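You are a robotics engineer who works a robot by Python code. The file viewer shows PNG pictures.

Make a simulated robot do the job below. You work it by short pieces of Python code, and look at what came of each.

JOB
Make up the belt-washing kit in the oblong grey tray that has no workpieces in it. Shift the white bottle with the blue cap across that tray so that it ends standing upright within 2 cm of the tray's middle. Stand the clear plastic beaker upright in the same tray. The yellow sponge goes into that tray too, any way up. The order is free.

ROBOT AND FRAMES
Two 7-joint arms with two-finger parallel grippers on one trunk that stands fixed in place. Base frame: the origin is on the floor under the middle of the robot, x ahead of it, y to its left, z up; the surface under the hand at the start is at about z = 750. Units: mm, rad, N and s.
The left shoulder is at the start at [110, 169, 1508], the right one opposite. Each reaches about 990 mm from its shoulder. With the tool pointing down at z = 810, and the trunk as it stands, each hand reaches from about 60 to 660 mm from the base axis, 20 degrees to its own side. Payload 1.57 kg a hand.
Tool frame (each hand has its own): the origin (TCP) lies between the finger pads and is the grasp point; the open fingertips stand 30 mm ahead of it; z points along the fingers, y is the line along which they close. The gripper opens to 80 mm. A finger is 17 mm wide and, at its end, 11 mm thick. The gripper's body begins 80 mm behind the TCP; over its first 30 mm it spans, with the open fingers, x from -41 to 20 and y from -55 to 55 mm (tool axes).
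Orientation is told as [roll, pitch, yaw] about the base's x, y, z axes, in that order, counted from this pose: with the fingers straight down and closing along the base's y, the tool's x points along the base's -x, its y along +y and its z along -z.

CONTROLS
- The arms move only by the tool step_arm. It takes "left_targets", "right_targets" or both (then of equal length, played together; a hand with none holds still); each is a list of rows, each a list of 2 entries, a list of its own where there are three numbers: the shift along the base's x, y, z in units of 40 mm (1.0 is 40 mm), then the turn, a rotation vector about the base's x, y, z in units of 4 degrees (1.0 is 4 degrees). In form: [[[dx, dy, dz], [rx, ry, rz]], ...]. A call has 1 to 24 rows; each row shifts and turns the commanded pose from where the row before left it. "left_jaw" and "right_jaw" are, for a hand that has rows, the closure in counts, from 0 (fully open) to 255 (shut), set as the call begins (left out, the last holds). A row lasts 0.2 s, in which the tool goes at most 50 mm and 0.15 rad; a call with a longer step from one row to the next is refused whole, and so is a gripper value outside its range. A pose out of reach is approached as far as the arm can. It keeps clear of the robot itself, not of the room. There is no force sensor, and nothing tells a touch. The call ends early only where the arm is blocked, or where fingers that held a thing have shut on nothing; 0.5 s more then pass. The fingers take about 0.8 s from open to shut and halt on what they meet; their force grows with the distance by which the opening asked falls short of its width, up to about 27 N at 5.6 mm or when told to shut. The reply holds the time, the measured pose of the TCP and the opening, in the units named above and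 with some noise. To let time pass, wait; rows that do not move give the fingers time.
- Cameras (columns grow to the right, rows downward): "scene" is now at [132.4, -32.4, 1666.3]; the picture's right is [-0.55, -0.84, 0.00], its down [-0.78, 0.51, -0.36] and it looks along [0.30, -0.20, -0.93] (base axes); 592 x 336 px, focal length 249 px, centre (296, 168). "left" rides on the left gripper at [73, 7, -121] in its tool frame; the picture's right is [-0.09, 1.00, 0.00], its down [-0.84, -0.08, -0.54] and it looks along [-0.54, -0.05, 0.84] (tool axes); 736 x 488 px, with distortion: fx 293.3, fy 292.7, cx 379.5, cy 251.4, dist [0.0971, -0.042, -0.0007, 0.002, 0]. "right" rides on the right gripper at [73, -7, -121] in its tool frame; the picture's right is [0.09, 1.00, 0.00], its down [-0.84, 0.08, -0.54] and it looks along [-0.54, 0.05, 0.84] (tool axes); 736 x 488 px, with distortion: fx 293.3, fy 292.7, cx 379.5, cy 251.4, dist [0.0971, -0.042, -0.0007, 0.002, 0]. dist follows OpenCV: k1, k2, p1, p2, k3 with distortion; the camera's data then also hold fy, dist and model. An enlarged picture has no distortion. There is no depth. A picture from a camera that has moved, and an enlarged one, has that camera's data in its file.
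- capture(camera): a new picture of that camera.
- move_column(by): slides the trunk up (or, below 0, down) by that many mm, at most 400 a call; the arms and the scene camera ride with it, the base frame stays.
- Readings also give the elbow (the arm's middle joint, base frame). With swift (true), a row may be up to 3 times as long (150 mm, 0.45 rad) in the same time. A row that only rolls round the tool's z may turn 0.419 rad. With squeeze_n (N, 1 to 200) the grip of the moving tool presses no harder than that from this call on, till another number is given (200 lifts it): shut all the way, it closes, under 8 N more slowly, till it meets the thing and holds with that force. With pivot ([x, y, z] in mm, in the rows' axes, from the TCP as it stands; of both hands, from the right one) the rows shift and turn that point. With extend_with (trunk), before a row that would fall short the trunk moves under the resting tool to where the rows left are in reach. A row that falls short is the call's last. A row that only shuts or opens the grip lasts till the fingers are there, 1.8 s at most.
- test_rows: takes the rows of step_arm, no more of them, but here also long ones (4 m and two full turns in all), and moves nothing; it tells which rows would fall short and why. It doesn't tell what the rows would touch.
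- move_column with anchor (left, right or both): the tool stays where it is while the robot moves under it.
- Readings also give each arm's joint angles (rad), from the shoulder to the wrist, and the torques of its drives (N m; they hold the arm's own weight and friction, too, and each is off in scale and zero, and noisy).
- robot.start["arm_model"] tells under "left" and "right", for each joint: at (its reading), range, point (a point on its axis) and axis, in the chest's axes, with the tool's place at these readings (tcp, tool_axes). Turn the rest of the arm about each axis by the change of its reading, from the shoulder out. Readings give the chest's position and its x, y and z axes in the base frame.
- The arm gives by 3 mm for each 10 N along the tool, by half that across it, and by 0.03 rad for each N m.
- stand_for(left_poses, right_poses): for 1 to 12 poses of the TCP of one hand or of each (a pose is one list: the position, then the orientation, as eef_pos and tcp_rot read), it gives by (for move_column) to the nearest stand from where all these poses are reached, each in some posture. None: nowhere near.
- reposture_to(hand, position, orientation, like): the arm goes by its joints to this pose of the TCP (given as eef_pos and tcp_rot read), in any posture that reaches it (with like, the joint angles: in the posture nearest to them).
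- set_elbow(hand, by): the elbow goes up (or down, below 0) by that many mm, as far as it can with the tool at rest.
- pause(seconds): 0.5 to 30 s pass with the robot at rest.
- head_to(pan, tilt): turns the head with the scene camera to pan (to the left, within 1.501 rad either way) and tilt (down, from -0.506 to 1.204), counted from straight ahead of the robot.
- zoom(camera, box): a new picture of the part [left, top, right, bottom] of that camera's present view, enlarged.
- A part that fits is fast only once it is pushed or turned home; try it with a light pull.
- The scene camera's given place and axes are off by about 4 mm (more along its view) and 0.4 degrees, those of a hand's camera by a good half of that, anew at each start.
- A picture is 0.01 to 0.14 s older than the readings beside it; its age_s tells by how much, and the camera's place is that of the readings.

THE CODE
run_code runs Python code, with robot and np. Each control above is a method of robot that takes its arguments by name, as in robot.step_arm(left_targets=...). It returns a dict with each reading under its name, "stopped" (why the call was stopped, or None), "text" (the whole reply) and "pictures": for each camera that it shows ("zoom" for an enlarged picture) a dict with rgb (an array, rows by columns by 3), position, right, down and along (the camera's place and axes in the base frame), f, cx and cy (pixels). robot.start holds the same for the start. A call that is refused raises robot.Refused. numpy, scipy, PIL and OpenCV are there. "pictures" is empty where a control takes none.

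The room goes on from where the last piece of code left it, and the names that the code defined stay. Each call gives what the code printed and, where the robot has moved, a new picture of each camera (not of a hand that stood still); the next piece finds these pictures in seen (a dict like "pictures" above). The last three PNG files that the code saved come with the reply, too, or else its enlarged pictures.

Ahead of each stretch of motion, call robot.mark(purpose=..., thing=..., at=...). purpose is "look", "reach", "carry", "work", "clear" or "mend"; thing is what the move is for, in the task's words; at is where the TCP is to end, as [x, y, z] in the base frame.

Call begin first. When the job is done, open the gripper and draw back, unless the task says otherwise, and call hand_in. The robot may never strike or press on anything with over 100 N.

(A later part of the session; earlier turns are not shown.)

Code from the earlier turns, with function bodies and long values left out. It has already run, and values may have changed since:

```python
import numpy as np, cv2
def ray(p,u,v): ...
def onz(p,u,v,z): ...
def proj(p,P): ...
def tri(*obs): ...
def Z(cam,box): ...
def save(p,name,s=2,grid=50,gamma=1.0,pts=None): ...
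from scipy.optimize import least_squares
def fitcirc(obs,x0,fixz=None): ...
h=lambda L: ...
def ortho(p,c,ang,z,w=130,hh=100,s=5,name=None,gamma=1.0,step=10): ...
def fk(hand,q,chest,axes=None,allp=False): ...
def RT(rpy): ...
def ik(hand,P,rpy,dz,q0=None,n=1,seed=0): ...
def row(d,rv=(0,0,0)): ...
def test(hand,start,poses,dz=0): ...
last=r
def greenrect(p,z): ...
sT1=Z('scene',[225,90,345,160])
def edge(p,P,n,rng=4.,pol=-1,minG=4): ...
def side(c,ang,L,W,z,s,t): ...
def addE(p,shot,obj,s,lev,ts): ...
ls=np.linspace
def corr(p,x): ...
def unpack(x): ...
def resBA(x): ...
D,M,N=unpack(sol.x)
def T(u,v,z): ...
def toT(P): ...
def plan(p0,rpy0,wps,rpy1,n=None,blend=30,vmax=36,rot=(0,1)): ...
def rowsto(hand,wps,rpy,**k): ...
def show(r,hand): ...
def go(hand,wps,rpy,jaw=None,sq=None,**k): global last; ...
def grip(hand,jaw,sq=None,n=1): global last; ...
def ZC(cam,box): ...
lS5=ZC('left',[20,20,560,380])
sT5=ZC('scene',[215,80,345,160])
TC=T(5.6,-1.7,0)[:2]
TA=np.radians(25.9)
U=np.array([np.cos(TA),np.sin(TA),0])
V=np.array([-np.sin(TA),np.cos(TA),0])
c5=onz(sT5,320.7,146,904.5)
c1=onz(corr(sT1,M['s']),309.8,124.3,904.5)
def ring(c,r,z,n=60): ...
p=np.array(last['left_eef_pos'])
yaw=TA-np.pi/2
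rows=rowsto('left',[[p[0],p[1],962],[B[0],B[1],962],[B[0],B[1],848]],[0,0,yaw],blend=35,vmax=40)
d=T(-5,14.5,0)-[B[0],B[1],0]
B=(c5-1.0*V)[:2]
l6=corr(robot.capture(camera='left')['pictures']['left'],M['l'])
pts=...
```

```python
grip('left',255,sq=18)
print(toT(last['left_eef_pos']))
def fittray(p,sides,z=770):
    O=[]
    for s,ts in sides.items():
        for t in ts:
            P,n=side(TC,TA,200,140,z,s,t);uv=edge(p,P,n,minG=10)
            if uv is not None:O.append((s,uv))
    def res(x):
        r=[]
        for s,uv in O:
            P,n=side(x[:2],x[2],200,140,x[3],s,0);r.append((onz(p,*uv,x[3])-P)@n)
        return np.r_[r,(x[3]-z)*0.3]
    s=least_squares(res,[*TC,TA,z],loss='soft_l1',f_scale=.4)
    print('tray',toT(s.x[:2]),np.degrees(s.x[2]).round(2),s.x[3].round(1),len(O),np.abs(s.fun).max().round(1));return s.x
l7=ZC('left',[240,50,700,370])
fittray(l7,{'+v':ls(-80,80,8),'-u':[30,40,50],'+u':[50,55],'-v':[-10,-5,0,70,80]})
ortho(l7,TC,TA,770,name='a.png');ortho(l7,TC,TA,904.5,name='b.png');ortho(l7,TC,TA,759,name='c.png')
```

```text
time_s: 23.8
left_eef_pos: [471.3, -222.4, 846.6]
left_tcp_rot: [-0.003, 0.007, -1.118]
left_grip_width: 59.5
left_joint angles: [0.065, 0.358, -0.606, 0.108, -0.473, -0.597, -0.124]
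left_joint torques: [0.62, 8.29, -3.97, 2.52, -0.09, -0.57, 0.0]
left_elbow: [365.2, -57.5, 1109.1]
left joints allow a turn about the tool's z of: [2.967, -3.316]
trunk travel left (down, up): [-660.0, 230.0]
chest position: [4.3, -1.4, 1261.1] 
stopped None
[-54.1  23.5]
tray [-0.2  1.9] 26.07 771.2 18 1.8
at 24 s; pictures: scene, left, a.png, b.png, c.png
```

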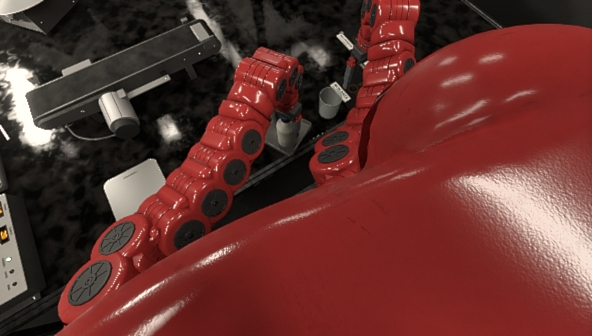

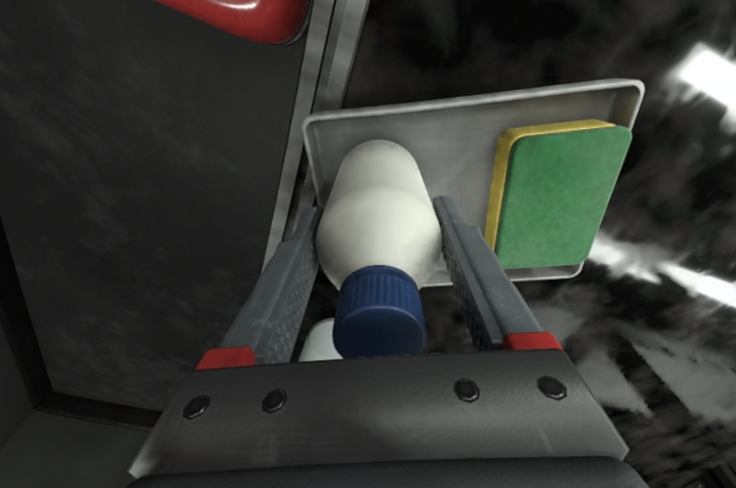

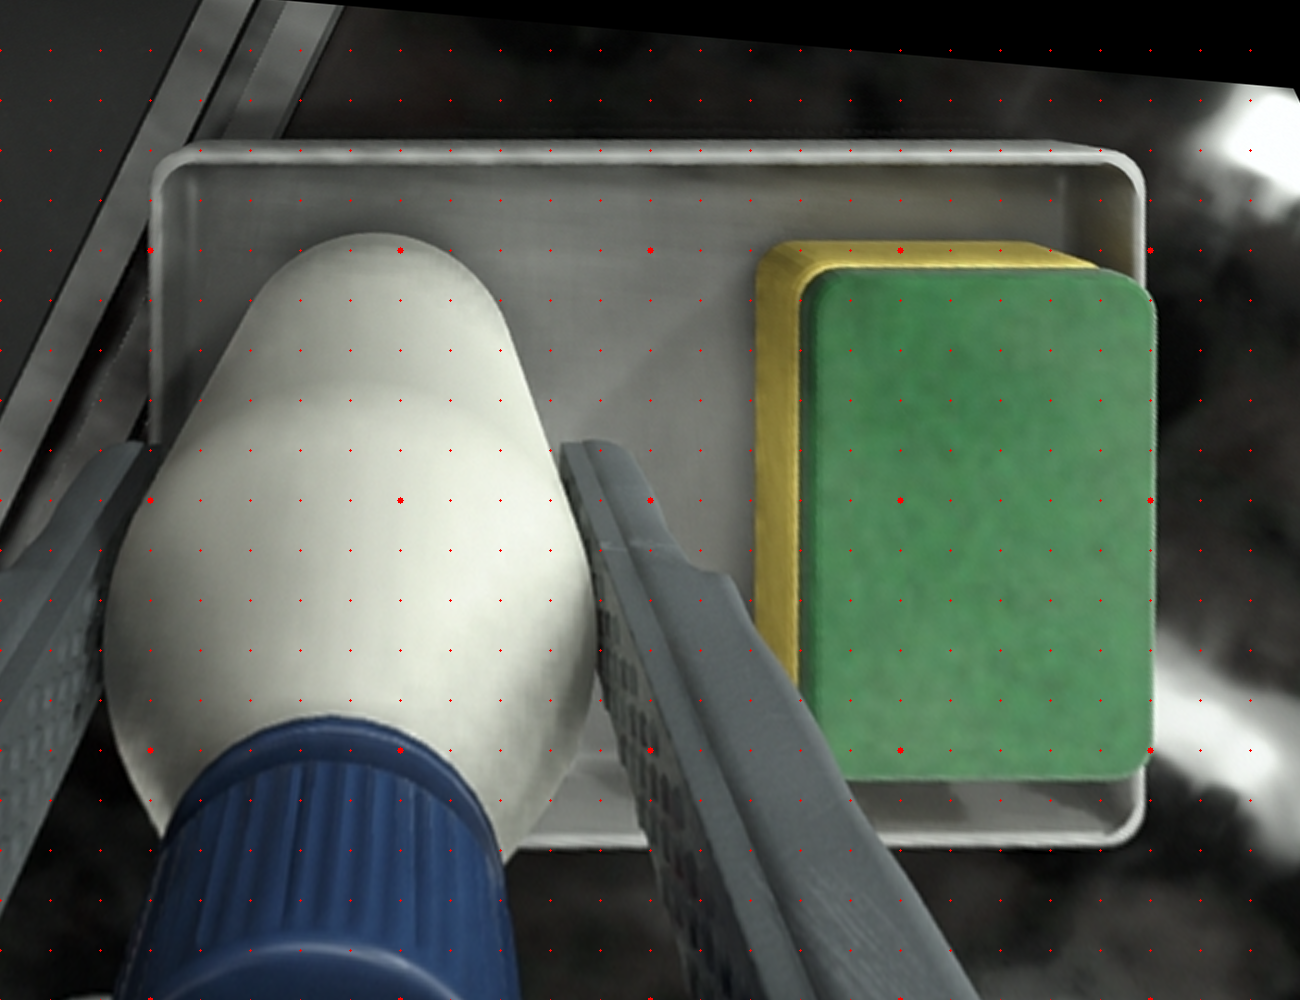

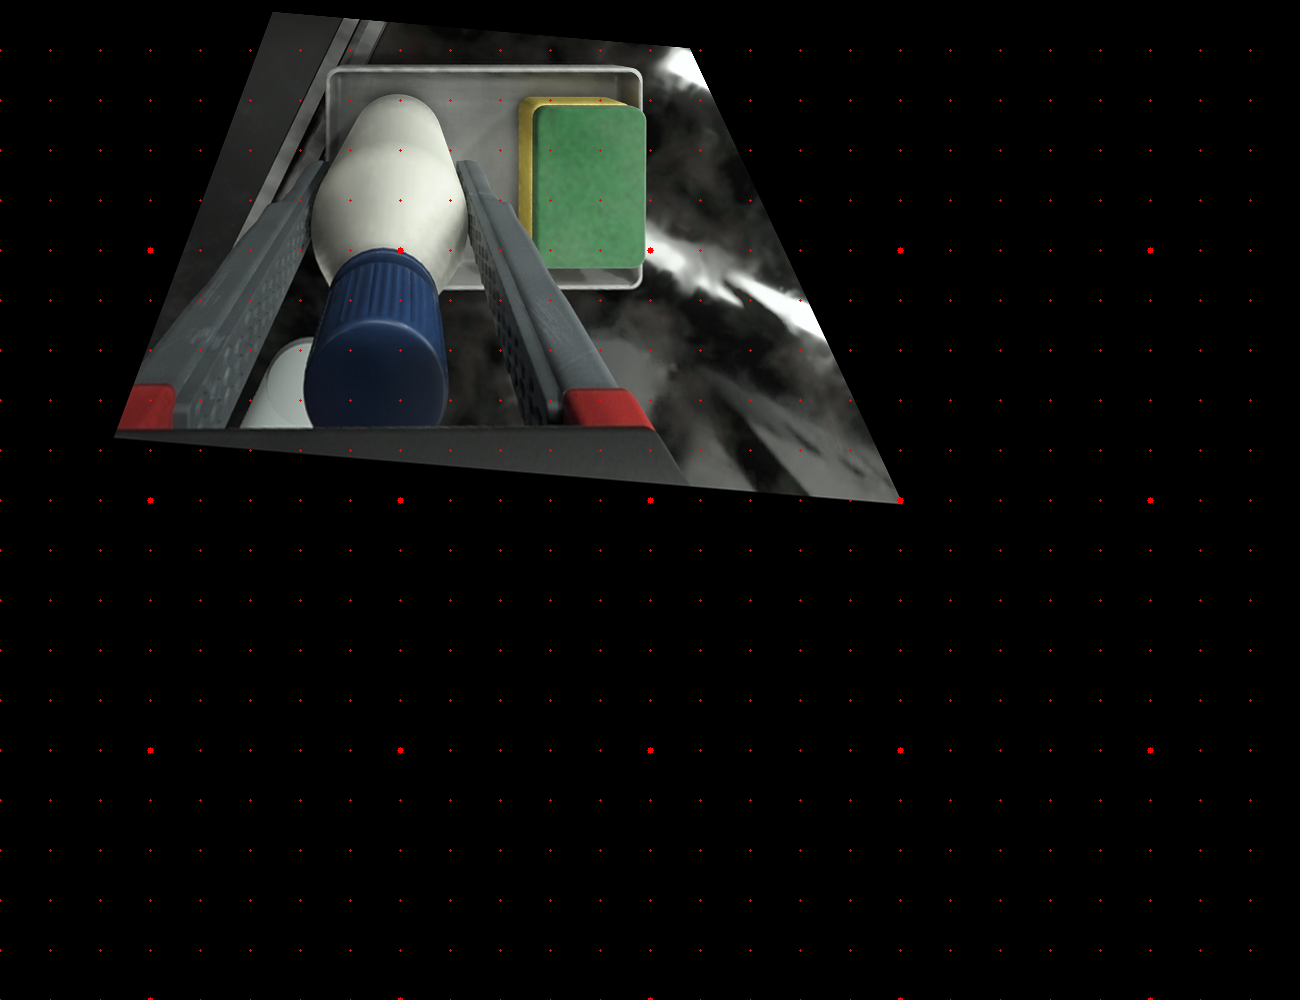

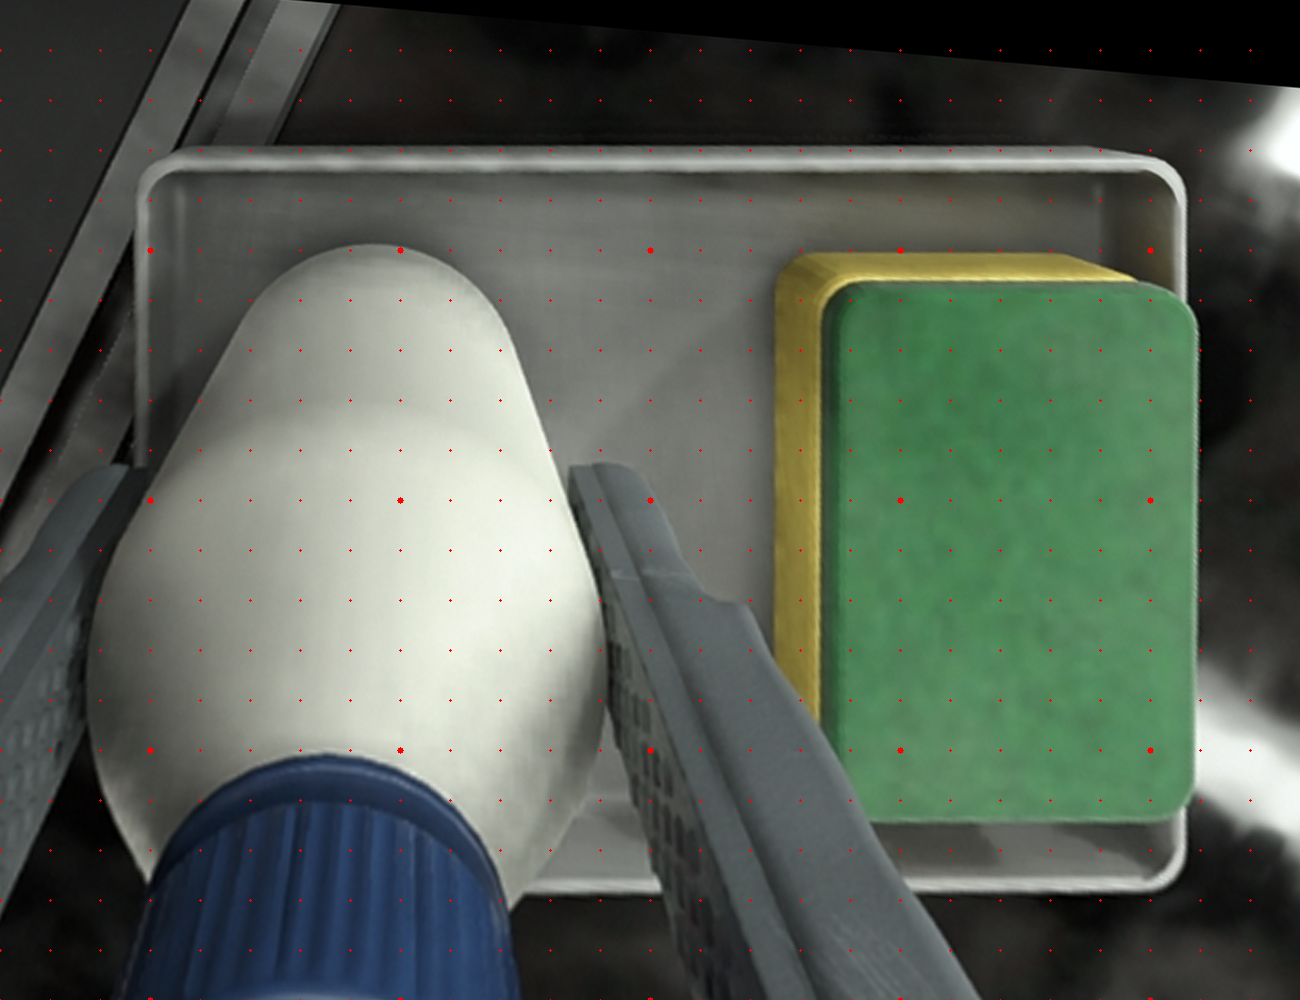

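```python
p=np.array(last['left_eef_pos']);q=p+48.5*U-7.7*V;q[2]=p[2]-0.5
robot.mark(purpose='carry',thing='white bottle with the blue cap',at=[float(x) for x in q.round(1)])
go('left',[p+[0,0,14],q+[0,0,14],q],[0,0.004,-1.118],blend=8,n=8)
print(toT(last['left_eef_pos']),toT(q))
l8=ZC('left',[160,50,620,370])
ortho(l8,TC,TA,770,name='a.png');ortho(l8,TC,TA,904.5,name='b.png');ortho(l8,TC,TA,758,name='c.png')
```

```text
8 rows
time_s: 25.8
left_eef_pos: [519.0, -207.7, 847.2]
left_tcp_rot: [0.001, 0.003, -1.116]
left_grip_width: 59.5
left_joint angles: [0.014, 0.415, -0.511, 0.077, -0.283, -0.567, -0.169]
left_joint torques: [-0.66, 9.58, -2.68, 3.51, 0.3, 0.38, 0.01]
left_elbow: [399.0, -49.9, 1123.8]
left joints allow a turn about the tool's z of: [2.793, -3.316]
trunk travel left (down, up): [-660.0, 230.0]
chest position: [3.1, -2.0, 1260.9] 
stopped None
[-4.8 15.9] [-5.6 15.8]
at 26 s; pictures: scene, left, a.png, b.png, c.png
```

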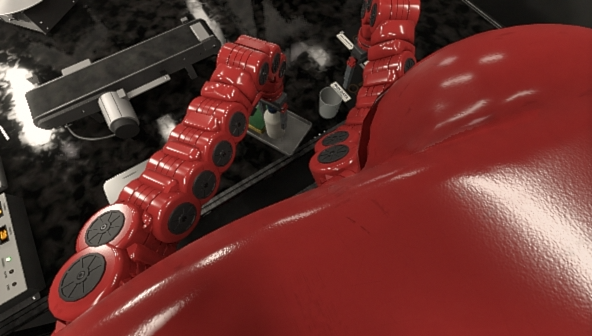

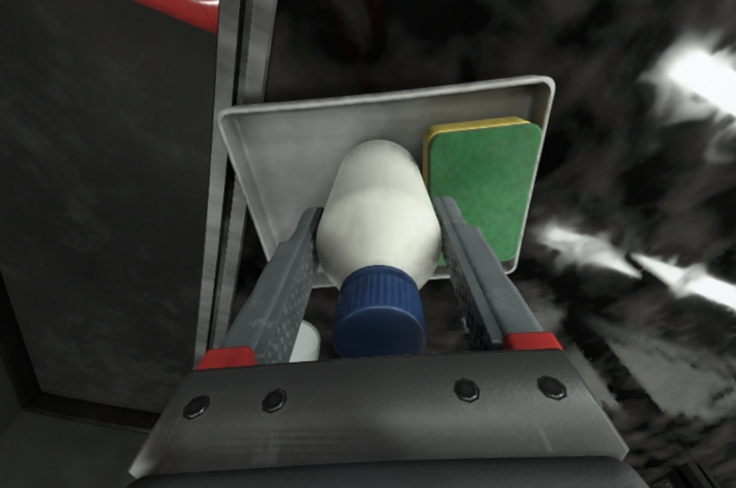

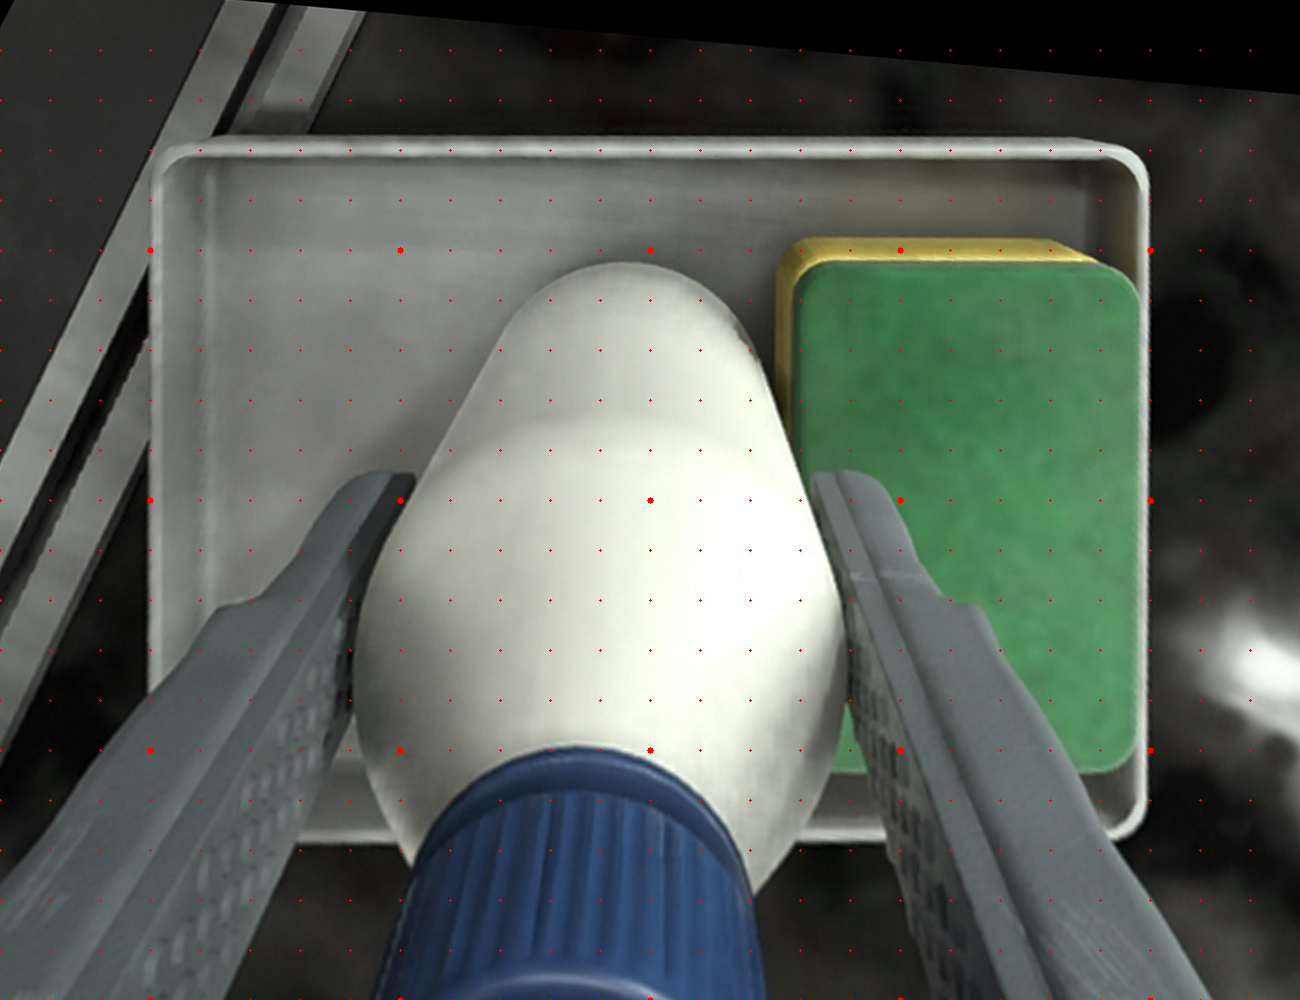

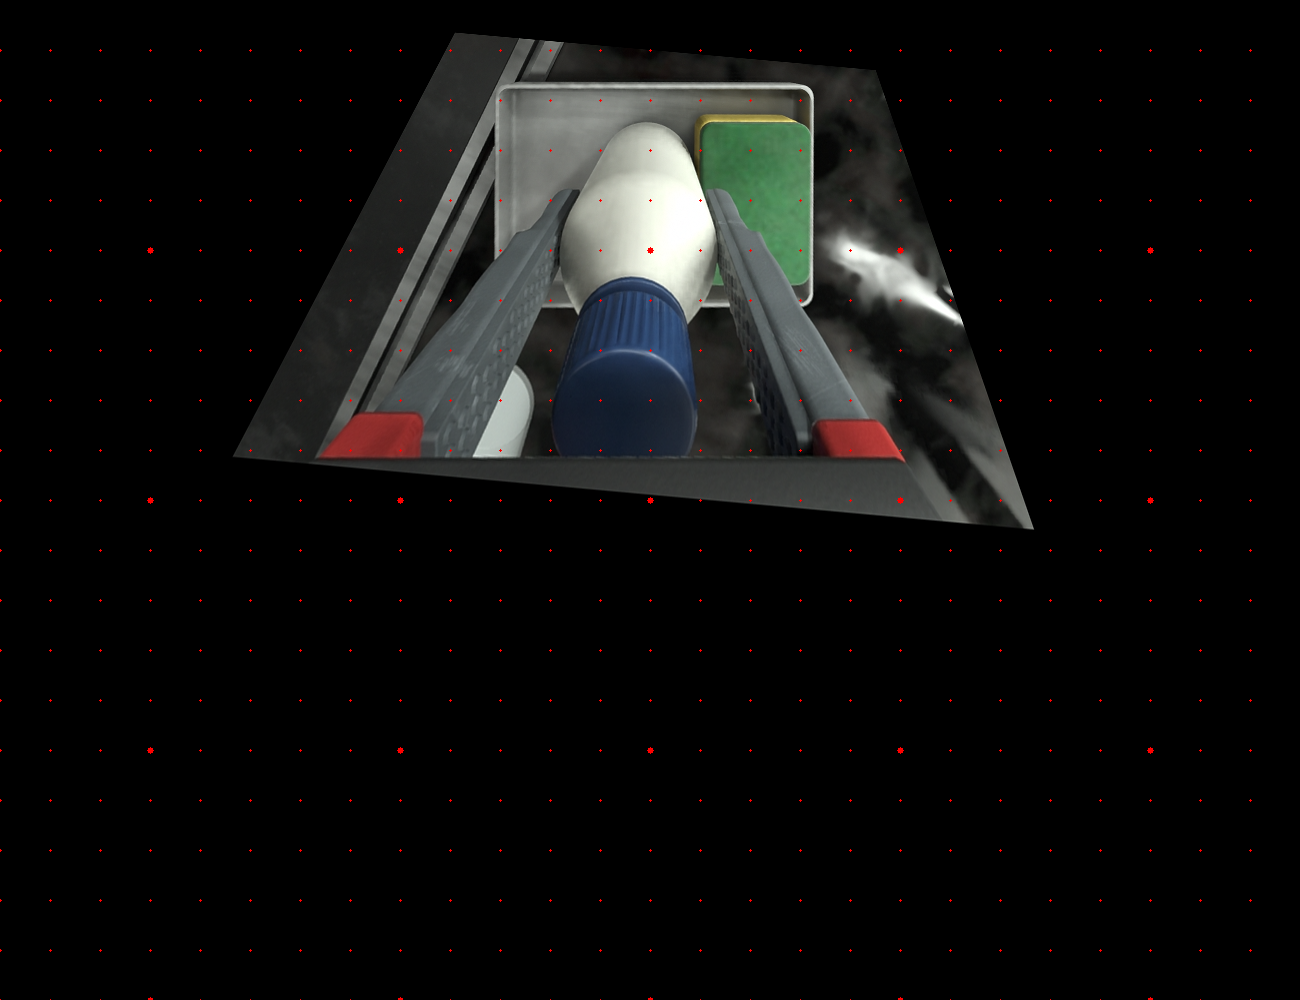

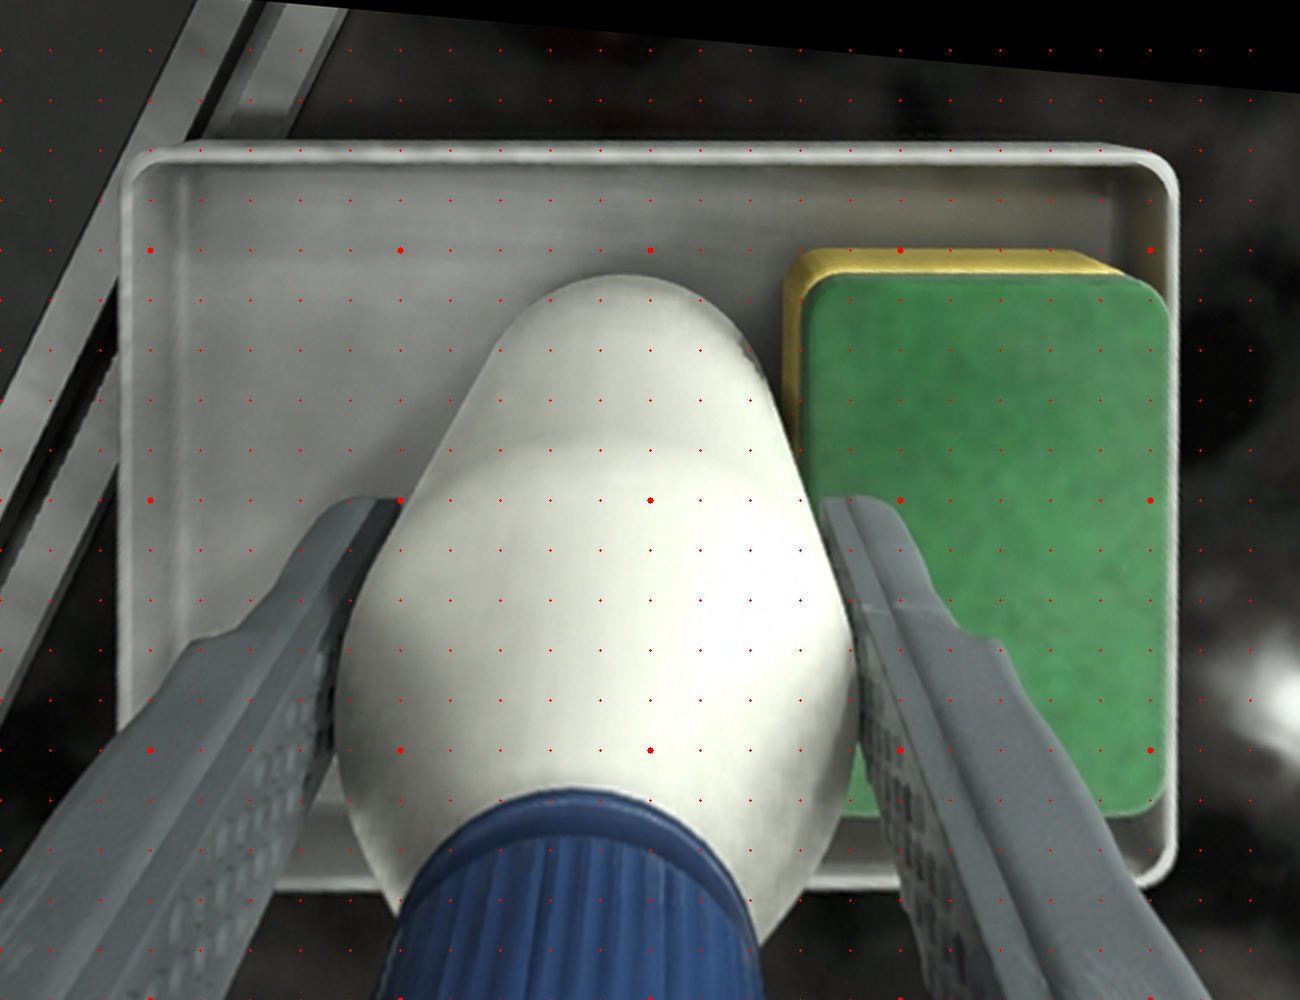

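```python
p=np.array(last['left_eef_pos'])
robot.mark(purpose='clear',thing='white bottle with the blue cap',at=[float(p[0]),float(p[1]),970.])
grip('left',0)
Rr=list(last['right_eef_pos'])+list(last['right_tcp_rot']);print(Rr)
K=T(-60.5,-30,0);print(K)
ya=np.radians(35)
for dz in (60,90,120,150):
    print(dz,test('right',Rr,[[493.5,-406.4,890,0,0,ya],[493.5,-406.4,838,0,0,ya],[493.5,-406.4,885,0,0,ya],[K[0],K[1],885,0,0,ya],[K[0],K[1],840,0,0,ya],[K[0],K[1],895,0,0,ya],[480,-420,940,0,0,ya]],dz))
for dz in (-100,-70,-40,-10):
    q=None
    for P in ([493.5,-406.4,890],[493.5,-406.4,838],[K[0],K[1],895],[K[0],K[1],840]):
        e,q=ik('right',np.array(P),[0,0,ya],dz,q);print(dz,np.round(P),round(e,1),q.round(2))
```

```text
time_s: 26.6
left_eef_pos: [518.2, -207.7, 845.6]
left_tcp_rot: [-0.001, 0.005, -1.116]
left_grip_width: 79.3
left_joint angles: [0.005, 0.415, -0.504, 0.077, -0.278, -0.567, -0.173]
left_joint torques: [0.08, 10.18, -2.79, 3.36, 0.09, -0.11, 0.05]
left_elbow: [402.8, -51.2, 1120.9]
left joints allow a turn about the tool's z of: [2.793, -3.316]
trunk travel left (down, up): [-660.0, 230.0]
chest position: [3.2, -2.1, 1260.8] 
stopped None
[491.1, -507.8, 872.1, 0.001, 0.004, -0.001]
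[ 488.96561595 -273.32667667    0.        ]
60 right hand would fall short: row 4, 5, 6, 7 (row 4: the arm would meet the other arm; short by 26.0 mm and 0.0 rad; the last pose is in reach with the trunk moved by 50.0 mm; with extend_with the robot looks for a place from which the rows are in reach)
90 right hand would fall short: row 4, 5, 6 (row 4: the arm would meet the other arm; short by 17.0 mm and 0.0 rad; another posture of the arm reaches the last pose; with extend_with the robot looks for a place from which the rows are in reach)
120 right hand would fall short: row 4, 5, 6 (row 4: the arm would meet the other arm; short by 13.0 mm and 0.0 rad; another posture of the arm reaches the last pose; with extend_with the robot looks for a place from which the rows are in reach)
150 right hand would fall short: row 4, 5, 6 (row 4: the arm would meet the other arm; short by 14.0 mm and 0.0 rad; another posture of the arm reaches the last pose; with extend_with the robot looks for a place from which the rows are in reach)
-100 [ 494. -406.  890.] 2.9 [ 0.02  0.16  0.63  0.39  1.25 -0.68 -0.65]
-100 [ 494. -406.  838.] 0.0 [ 0.    0.13  0.58  0.37  1.12 -0.65 -0.7 ]
-100 [ 489. -273.  895.] 15.2 [-0.09  0.14  0.63  0.5   1.46 -0.68 -0.07]
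-100 [ 489. -273.  840.] 0.0 [-0.15  0.1   0.6   0.47  1.32 -0.66 -0.13]
-70 [ 494. -406.  890.] 0.0 [ 0.01  0.15  0.6   0.38  1.18 -0.66 -0.67]
-70 [ 494. -406.  838.] 0.0 [-0.01  0.13  0.54  0.35  1.03 -0.62 -0.75]
-70 [ 489. -273.  895.] 0.0 [-0.14  0.12  0.63  0.48  1.41 -0.67 -0.1 ]
-70 [ 489. -273.  840.] 0.0 [-0.19  0.08  0.58  0.46  1.24 -0.63 -0.17]
-40 [ 494. -406.  890.] 0.0 [-0.    0.13  0.57  0.37  1.1  -0.64 -0.72]
-40 [ 494. -406.  838.] 0.0 [-0.02  0.12  0.5   0.33  0.93 -0.6  -0.81]
-40 [ 489. -273.  895.] 0.0 [-0.15  0.1   0.59  0.47  1.29 -0.66 -0.13]
-40 [ 489. -273.  840.] 0.0 [-0.2   0.07  0.54  0.44  1.12 -0.62 -0.23]
-10 [ 494. -406.  890.] 0.0 [-0.02  0.12  0.53  0.34  1.01 -0.61 -0.77]
-10 [ 494. -406.  838.] 0.0 [-0.02  0.13  0.45  0.3   0.81 -0.57 -0.89]
-10 [ 489. -273.  895.] 0.0 [-0.14  0.09  0.53  0.47  1.15 -0.65 -0.18]
-10 [ 489. -273.  840.] 0.0 [-0.21  0.06  0.48  0.43  0.98 -0.61 -0.3 ]
at 27 s; pictures: scene, left
```

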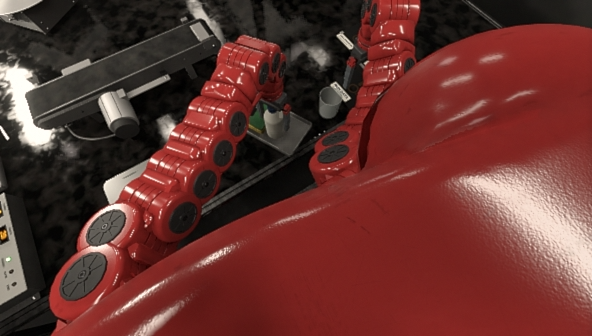

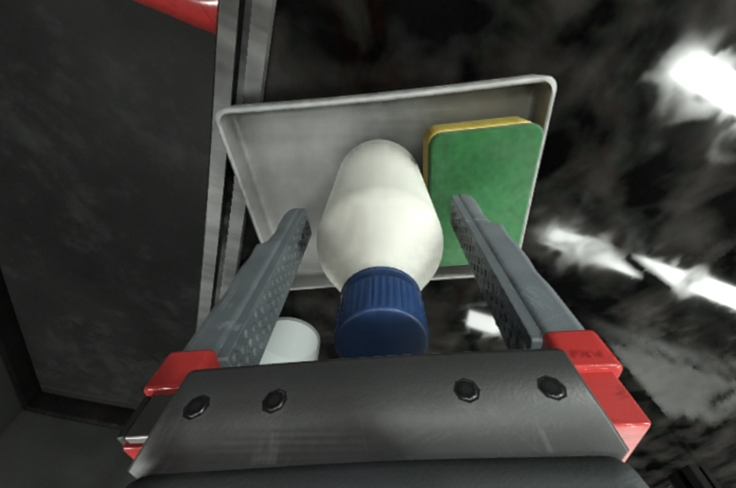

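```python
last=robot.move_column(by=120,anchor='right');print(last['text'])
r9=ZC('right',[430,100,700,300]);save(r9,'a.png',pts=proj(r9,np.vstack([ring([493.5,-406.4],37,833.1),ring([493.5,-406.4],32.7,751)])))
```

```text
time_s: 29.0
left_eef_pos: [519.0, -208.2, 965.2]
left_tcp_rot: [-0.001, 0.005, -1.116]
left_grip_width: 79.3
left_joint angles: [0.007, 0.417, -0.508, 0.075, -0.274, -0.565, -0.169]
left_joint torques: [0.65, 10.45, -2.99, 3.85, 0.19, -0.04, -0.01]
left_elbow: [403.4, -50.4, 1242.8]
right_eef_pos: [491.0, -508.1, 869.9]
right_tcp_rot: [0.001, 0.004, -0.001]
right_grip_width: 79.8
right_joint angles: [-0.003, 0.234, 0.515, 0.185, 0.724, -0.572, -0.691]
right_joint torques: [-0.56, 9.5, 7.7, 2.5, 0.18, -0.1, -0.03]
right_elbow: [336.3, -383.4, 1144.8]
trunk travel left (down, up): [-780.0, 110.0]
chest position: [3.5, -2.4, 1379.3]
chest axes: [[1.0, 0.0, -0.0027], [0.0, 1.0, 0.0015], [0.0027, -0.0015, 1.0]]
head pan, tilt: [-0.578, 1.201]
at 29 s; pictures: scene, left, a.png
```

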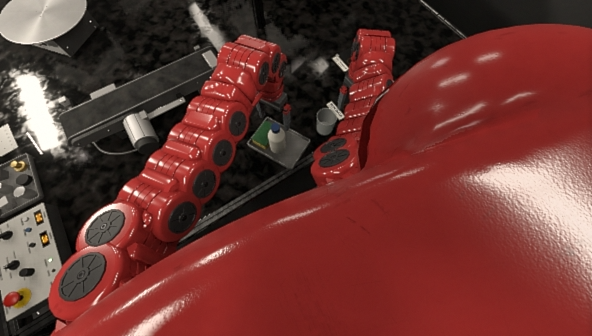

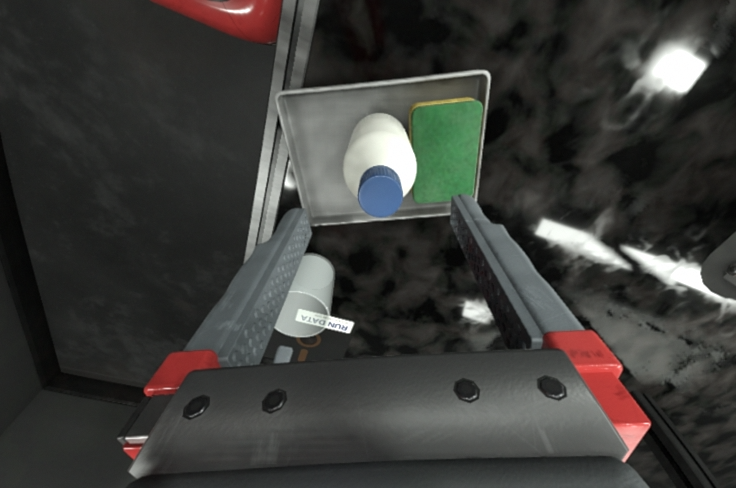

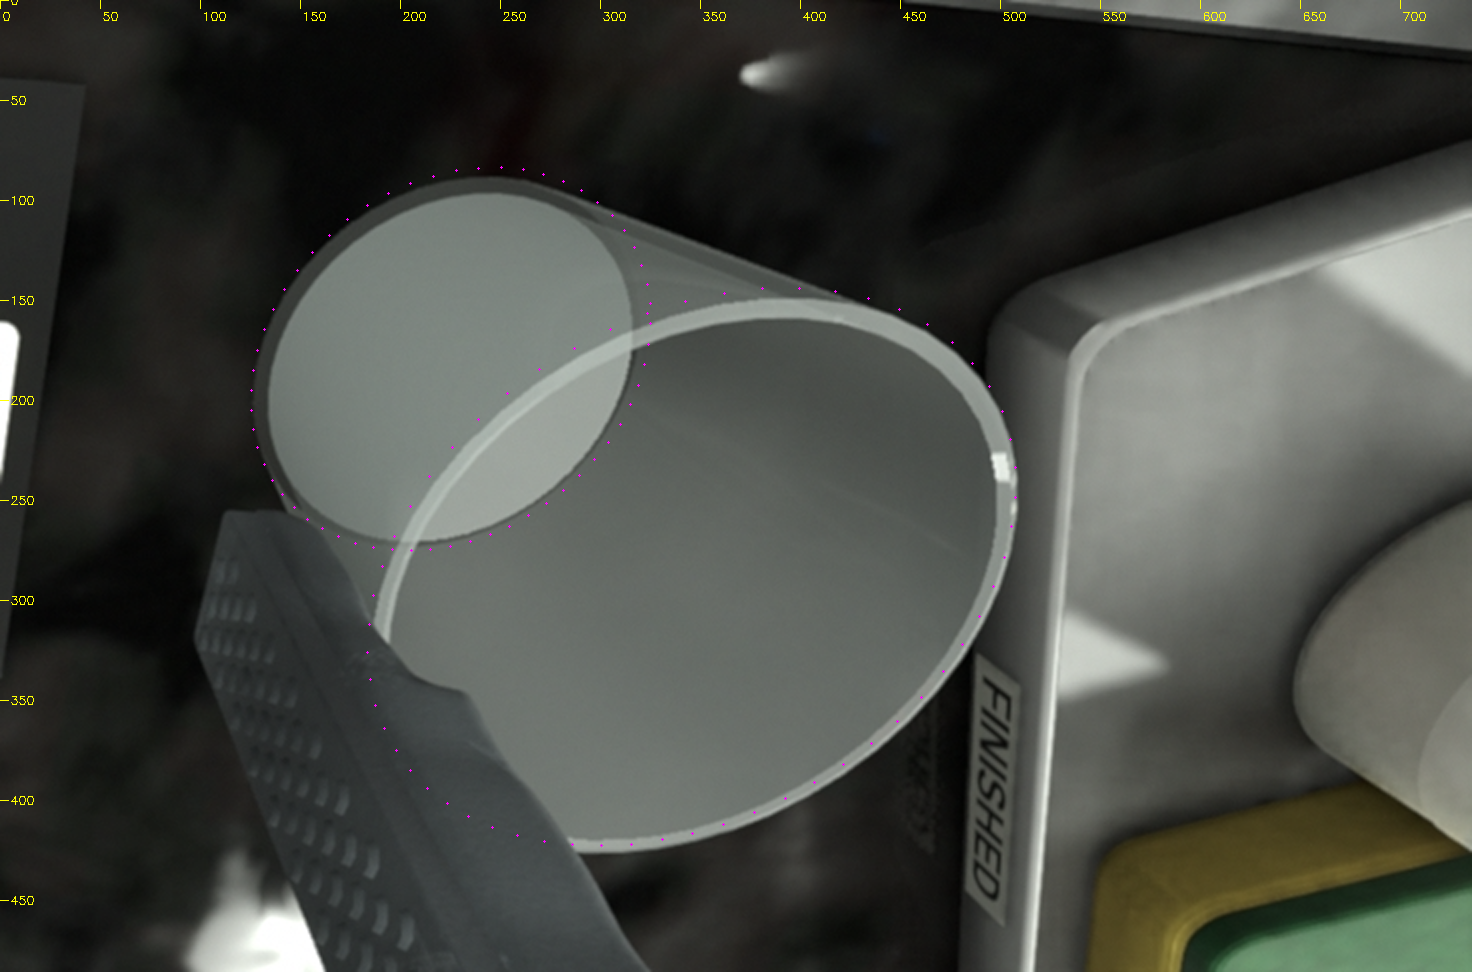

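```python
BK=np.array([494.2,-406.4])
rr=rowsto('right',[[491.5,-492,888],[BK[0],BK[1]-8,890],[BK[0],BK[1],872]],[0,0,ya],n=11,blend=15,rot=(0.05,.9))
lr=rowsto('left',[[530,30,975]],last['left_tcp_rot'],n=11,vmax=40)
print(len(rr),len(lr));t=robot.test_rows(left_targets=lr,right_targets=rr)['text'];print(t)
if 'every row' in t:
    robot.mark(purpose='reach',thing='clear plastic beaker',at=[494.2,-406.4,840.])
    last=robot.step_arm(left_targets=lr,right_targets=rr);print(last['text'])
r10=ZC('right',[240,100,520,320])
p=np.array(last['right_eef_pos'])
ortho(r10,p,last['right_tcp_rot'][2],833,w=80,hh=60,s=8,name='a.png')
def fitrim(p,c,z,angs,r=37.):
    O=[]
    for a in angs:
        n=np.array([np.cos(a),np.sin(a),0]);uv=edge(p,np.array([c[0],c[1],z])+r*n,n,rng=3,minG=6)
        if uv is not None:O.append(uv)
    def res(x):
        return [np.linalg.norm(onz(p,*uv,z)[:2]-x[:2])-x[2] for uv in O]
    s=least_squares(res,[c[0],c[1],r],loss='soft_l1',f_scale=.2);print('rim',s.x.round(1),len(O),np.median(np.abs(s.fun)).round(2));return s.x
x=fitrim(r10,BK,833,ls(0,6.2,40))
print('tool xy',(RT(last['right_tcp_rot']).T@(np.r_[x[:2],833]-p)).round(1))
```

```text
11 11
left hand would fall short: row 9 (row 9: joint 3, 6 at its end (1 is at the shoulder); short by 11.0 mm and 0.017 rad; the last pose is in reach with the trunk moved by 50.0 mm; with extend_with the robot looks for a place from which the rows are in reach)
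rim [ 494.4 -405.5   36.9] 15 0.29
tool xy [ -3.4 102.6  37. ]
at 29 s; pictures: scene, a.png
```

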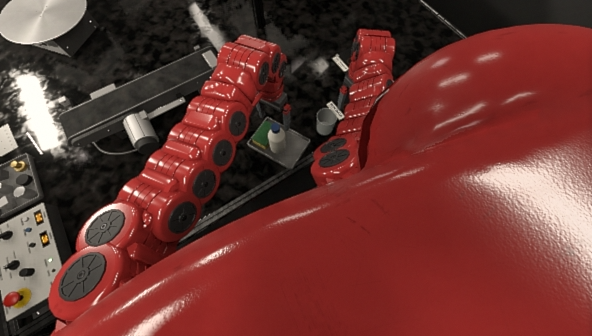

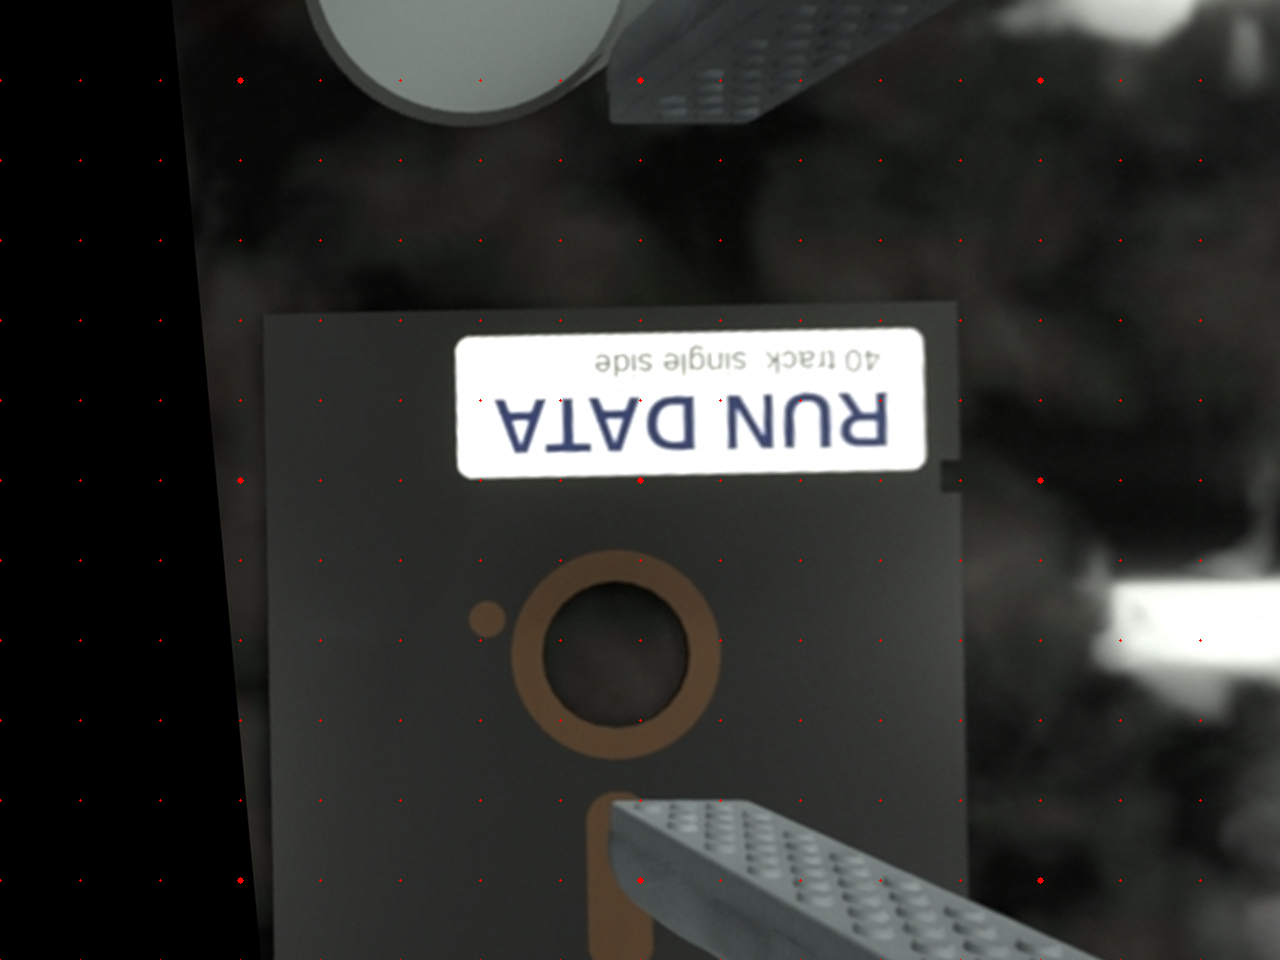

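```python
BK=np.array([494.2,-406.0])
rr=rowsto('right',[[491.5,-492,888],[BK[0],BK[1]-8,890],[BK[0],BK[1],872]],[0,0,ya],n=11,blend=15,rot=(0.05,.9))
lr=rowsto('left',[[600,30,965]],last['left_tcp_rot'],n=11,vmax=40)
print(len(rr),len(lr));t=robot.test_rows(left_targets=lr,right_targets=rr)['text'];print(t)
if 'every row' in t:
    robot.mark(purpose='reach',thing='clear plastic beaker',at=[494.2,-406.0,840.])
    last=robot.step_arm(left_targets=lr,right_targets=rr);print(last['text'])
    r10=ZC('right',[240,100,520,320])
    p=np.array(last['right_eef_pos'])
    ortho(r10,p,last['right_tcp_rot'][2],833,w=80,hh=60,s=8,name='a.png')
    ortho(r10,p,last['right_tcp_rot'][2],p[2]-30,w=80,hh=60,s=8,name='b.png')
    x=fitrim(r10,BK,833,ls(0,6.2,40))
    print('tool xy',(RT(last['right_tcp_rot']).T@(np.r_[x[:2],833]-p)).round(1))
```

```text
11 11
every row is in reach
time_s: 32.0
left_eef_pos: [600.2, 32.2, 965.7]
left_tcp_rot: [-0.001, 0.0, -1.117]
left_grip_width: 79.3
left_joint angles: [0.305, 0.246, -0.529, 0.29, -0.817, -0.686, -1.018]
left_joint torques: [-0.35, 10.46, -4.6, 2.43, 0.21, -0.14, 0.0]
left_elbow: [408.7, 48.7, 1187.5]
right_eef_pos: [493.1, -405.1, 873.6]
right_tcp_rot: [-0.004, -0.001, 0.609]
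right_grip_width: 79.8
right_joint angles: [0.077, 0.133, 0.494, 0.358, 0.942, -0.627, -0.813]
right_joint torques: [0.48, 9.16, 6.63, 1.0, 0.13, -0.01, 0.0]
right_elbow: [297.0, -366.3, 1117.6]
left joints allow a turn about the tool's z of: [2.094, -4.014]
right joints allow a turn about the tool's z of: [3.84, -2.094]
trunk travel left (down, up): [-780.0, 110.0]
chest position: [3.2, -1.6, 1382.1]
chest axes: [[1.0, -0.0001, -0.0026], [0.0001, 1.0, 0.0009], [0.0026, -0.0009, 1.0]]
head pan, tilt: [-0.578, 1.201]
rim [ 493.4 -406.3   37.2] 40 0.03
tool xy [ 0.5 -1.  40.6]
at 32 s; pictures: scene, right, left, a.png, b.png
```

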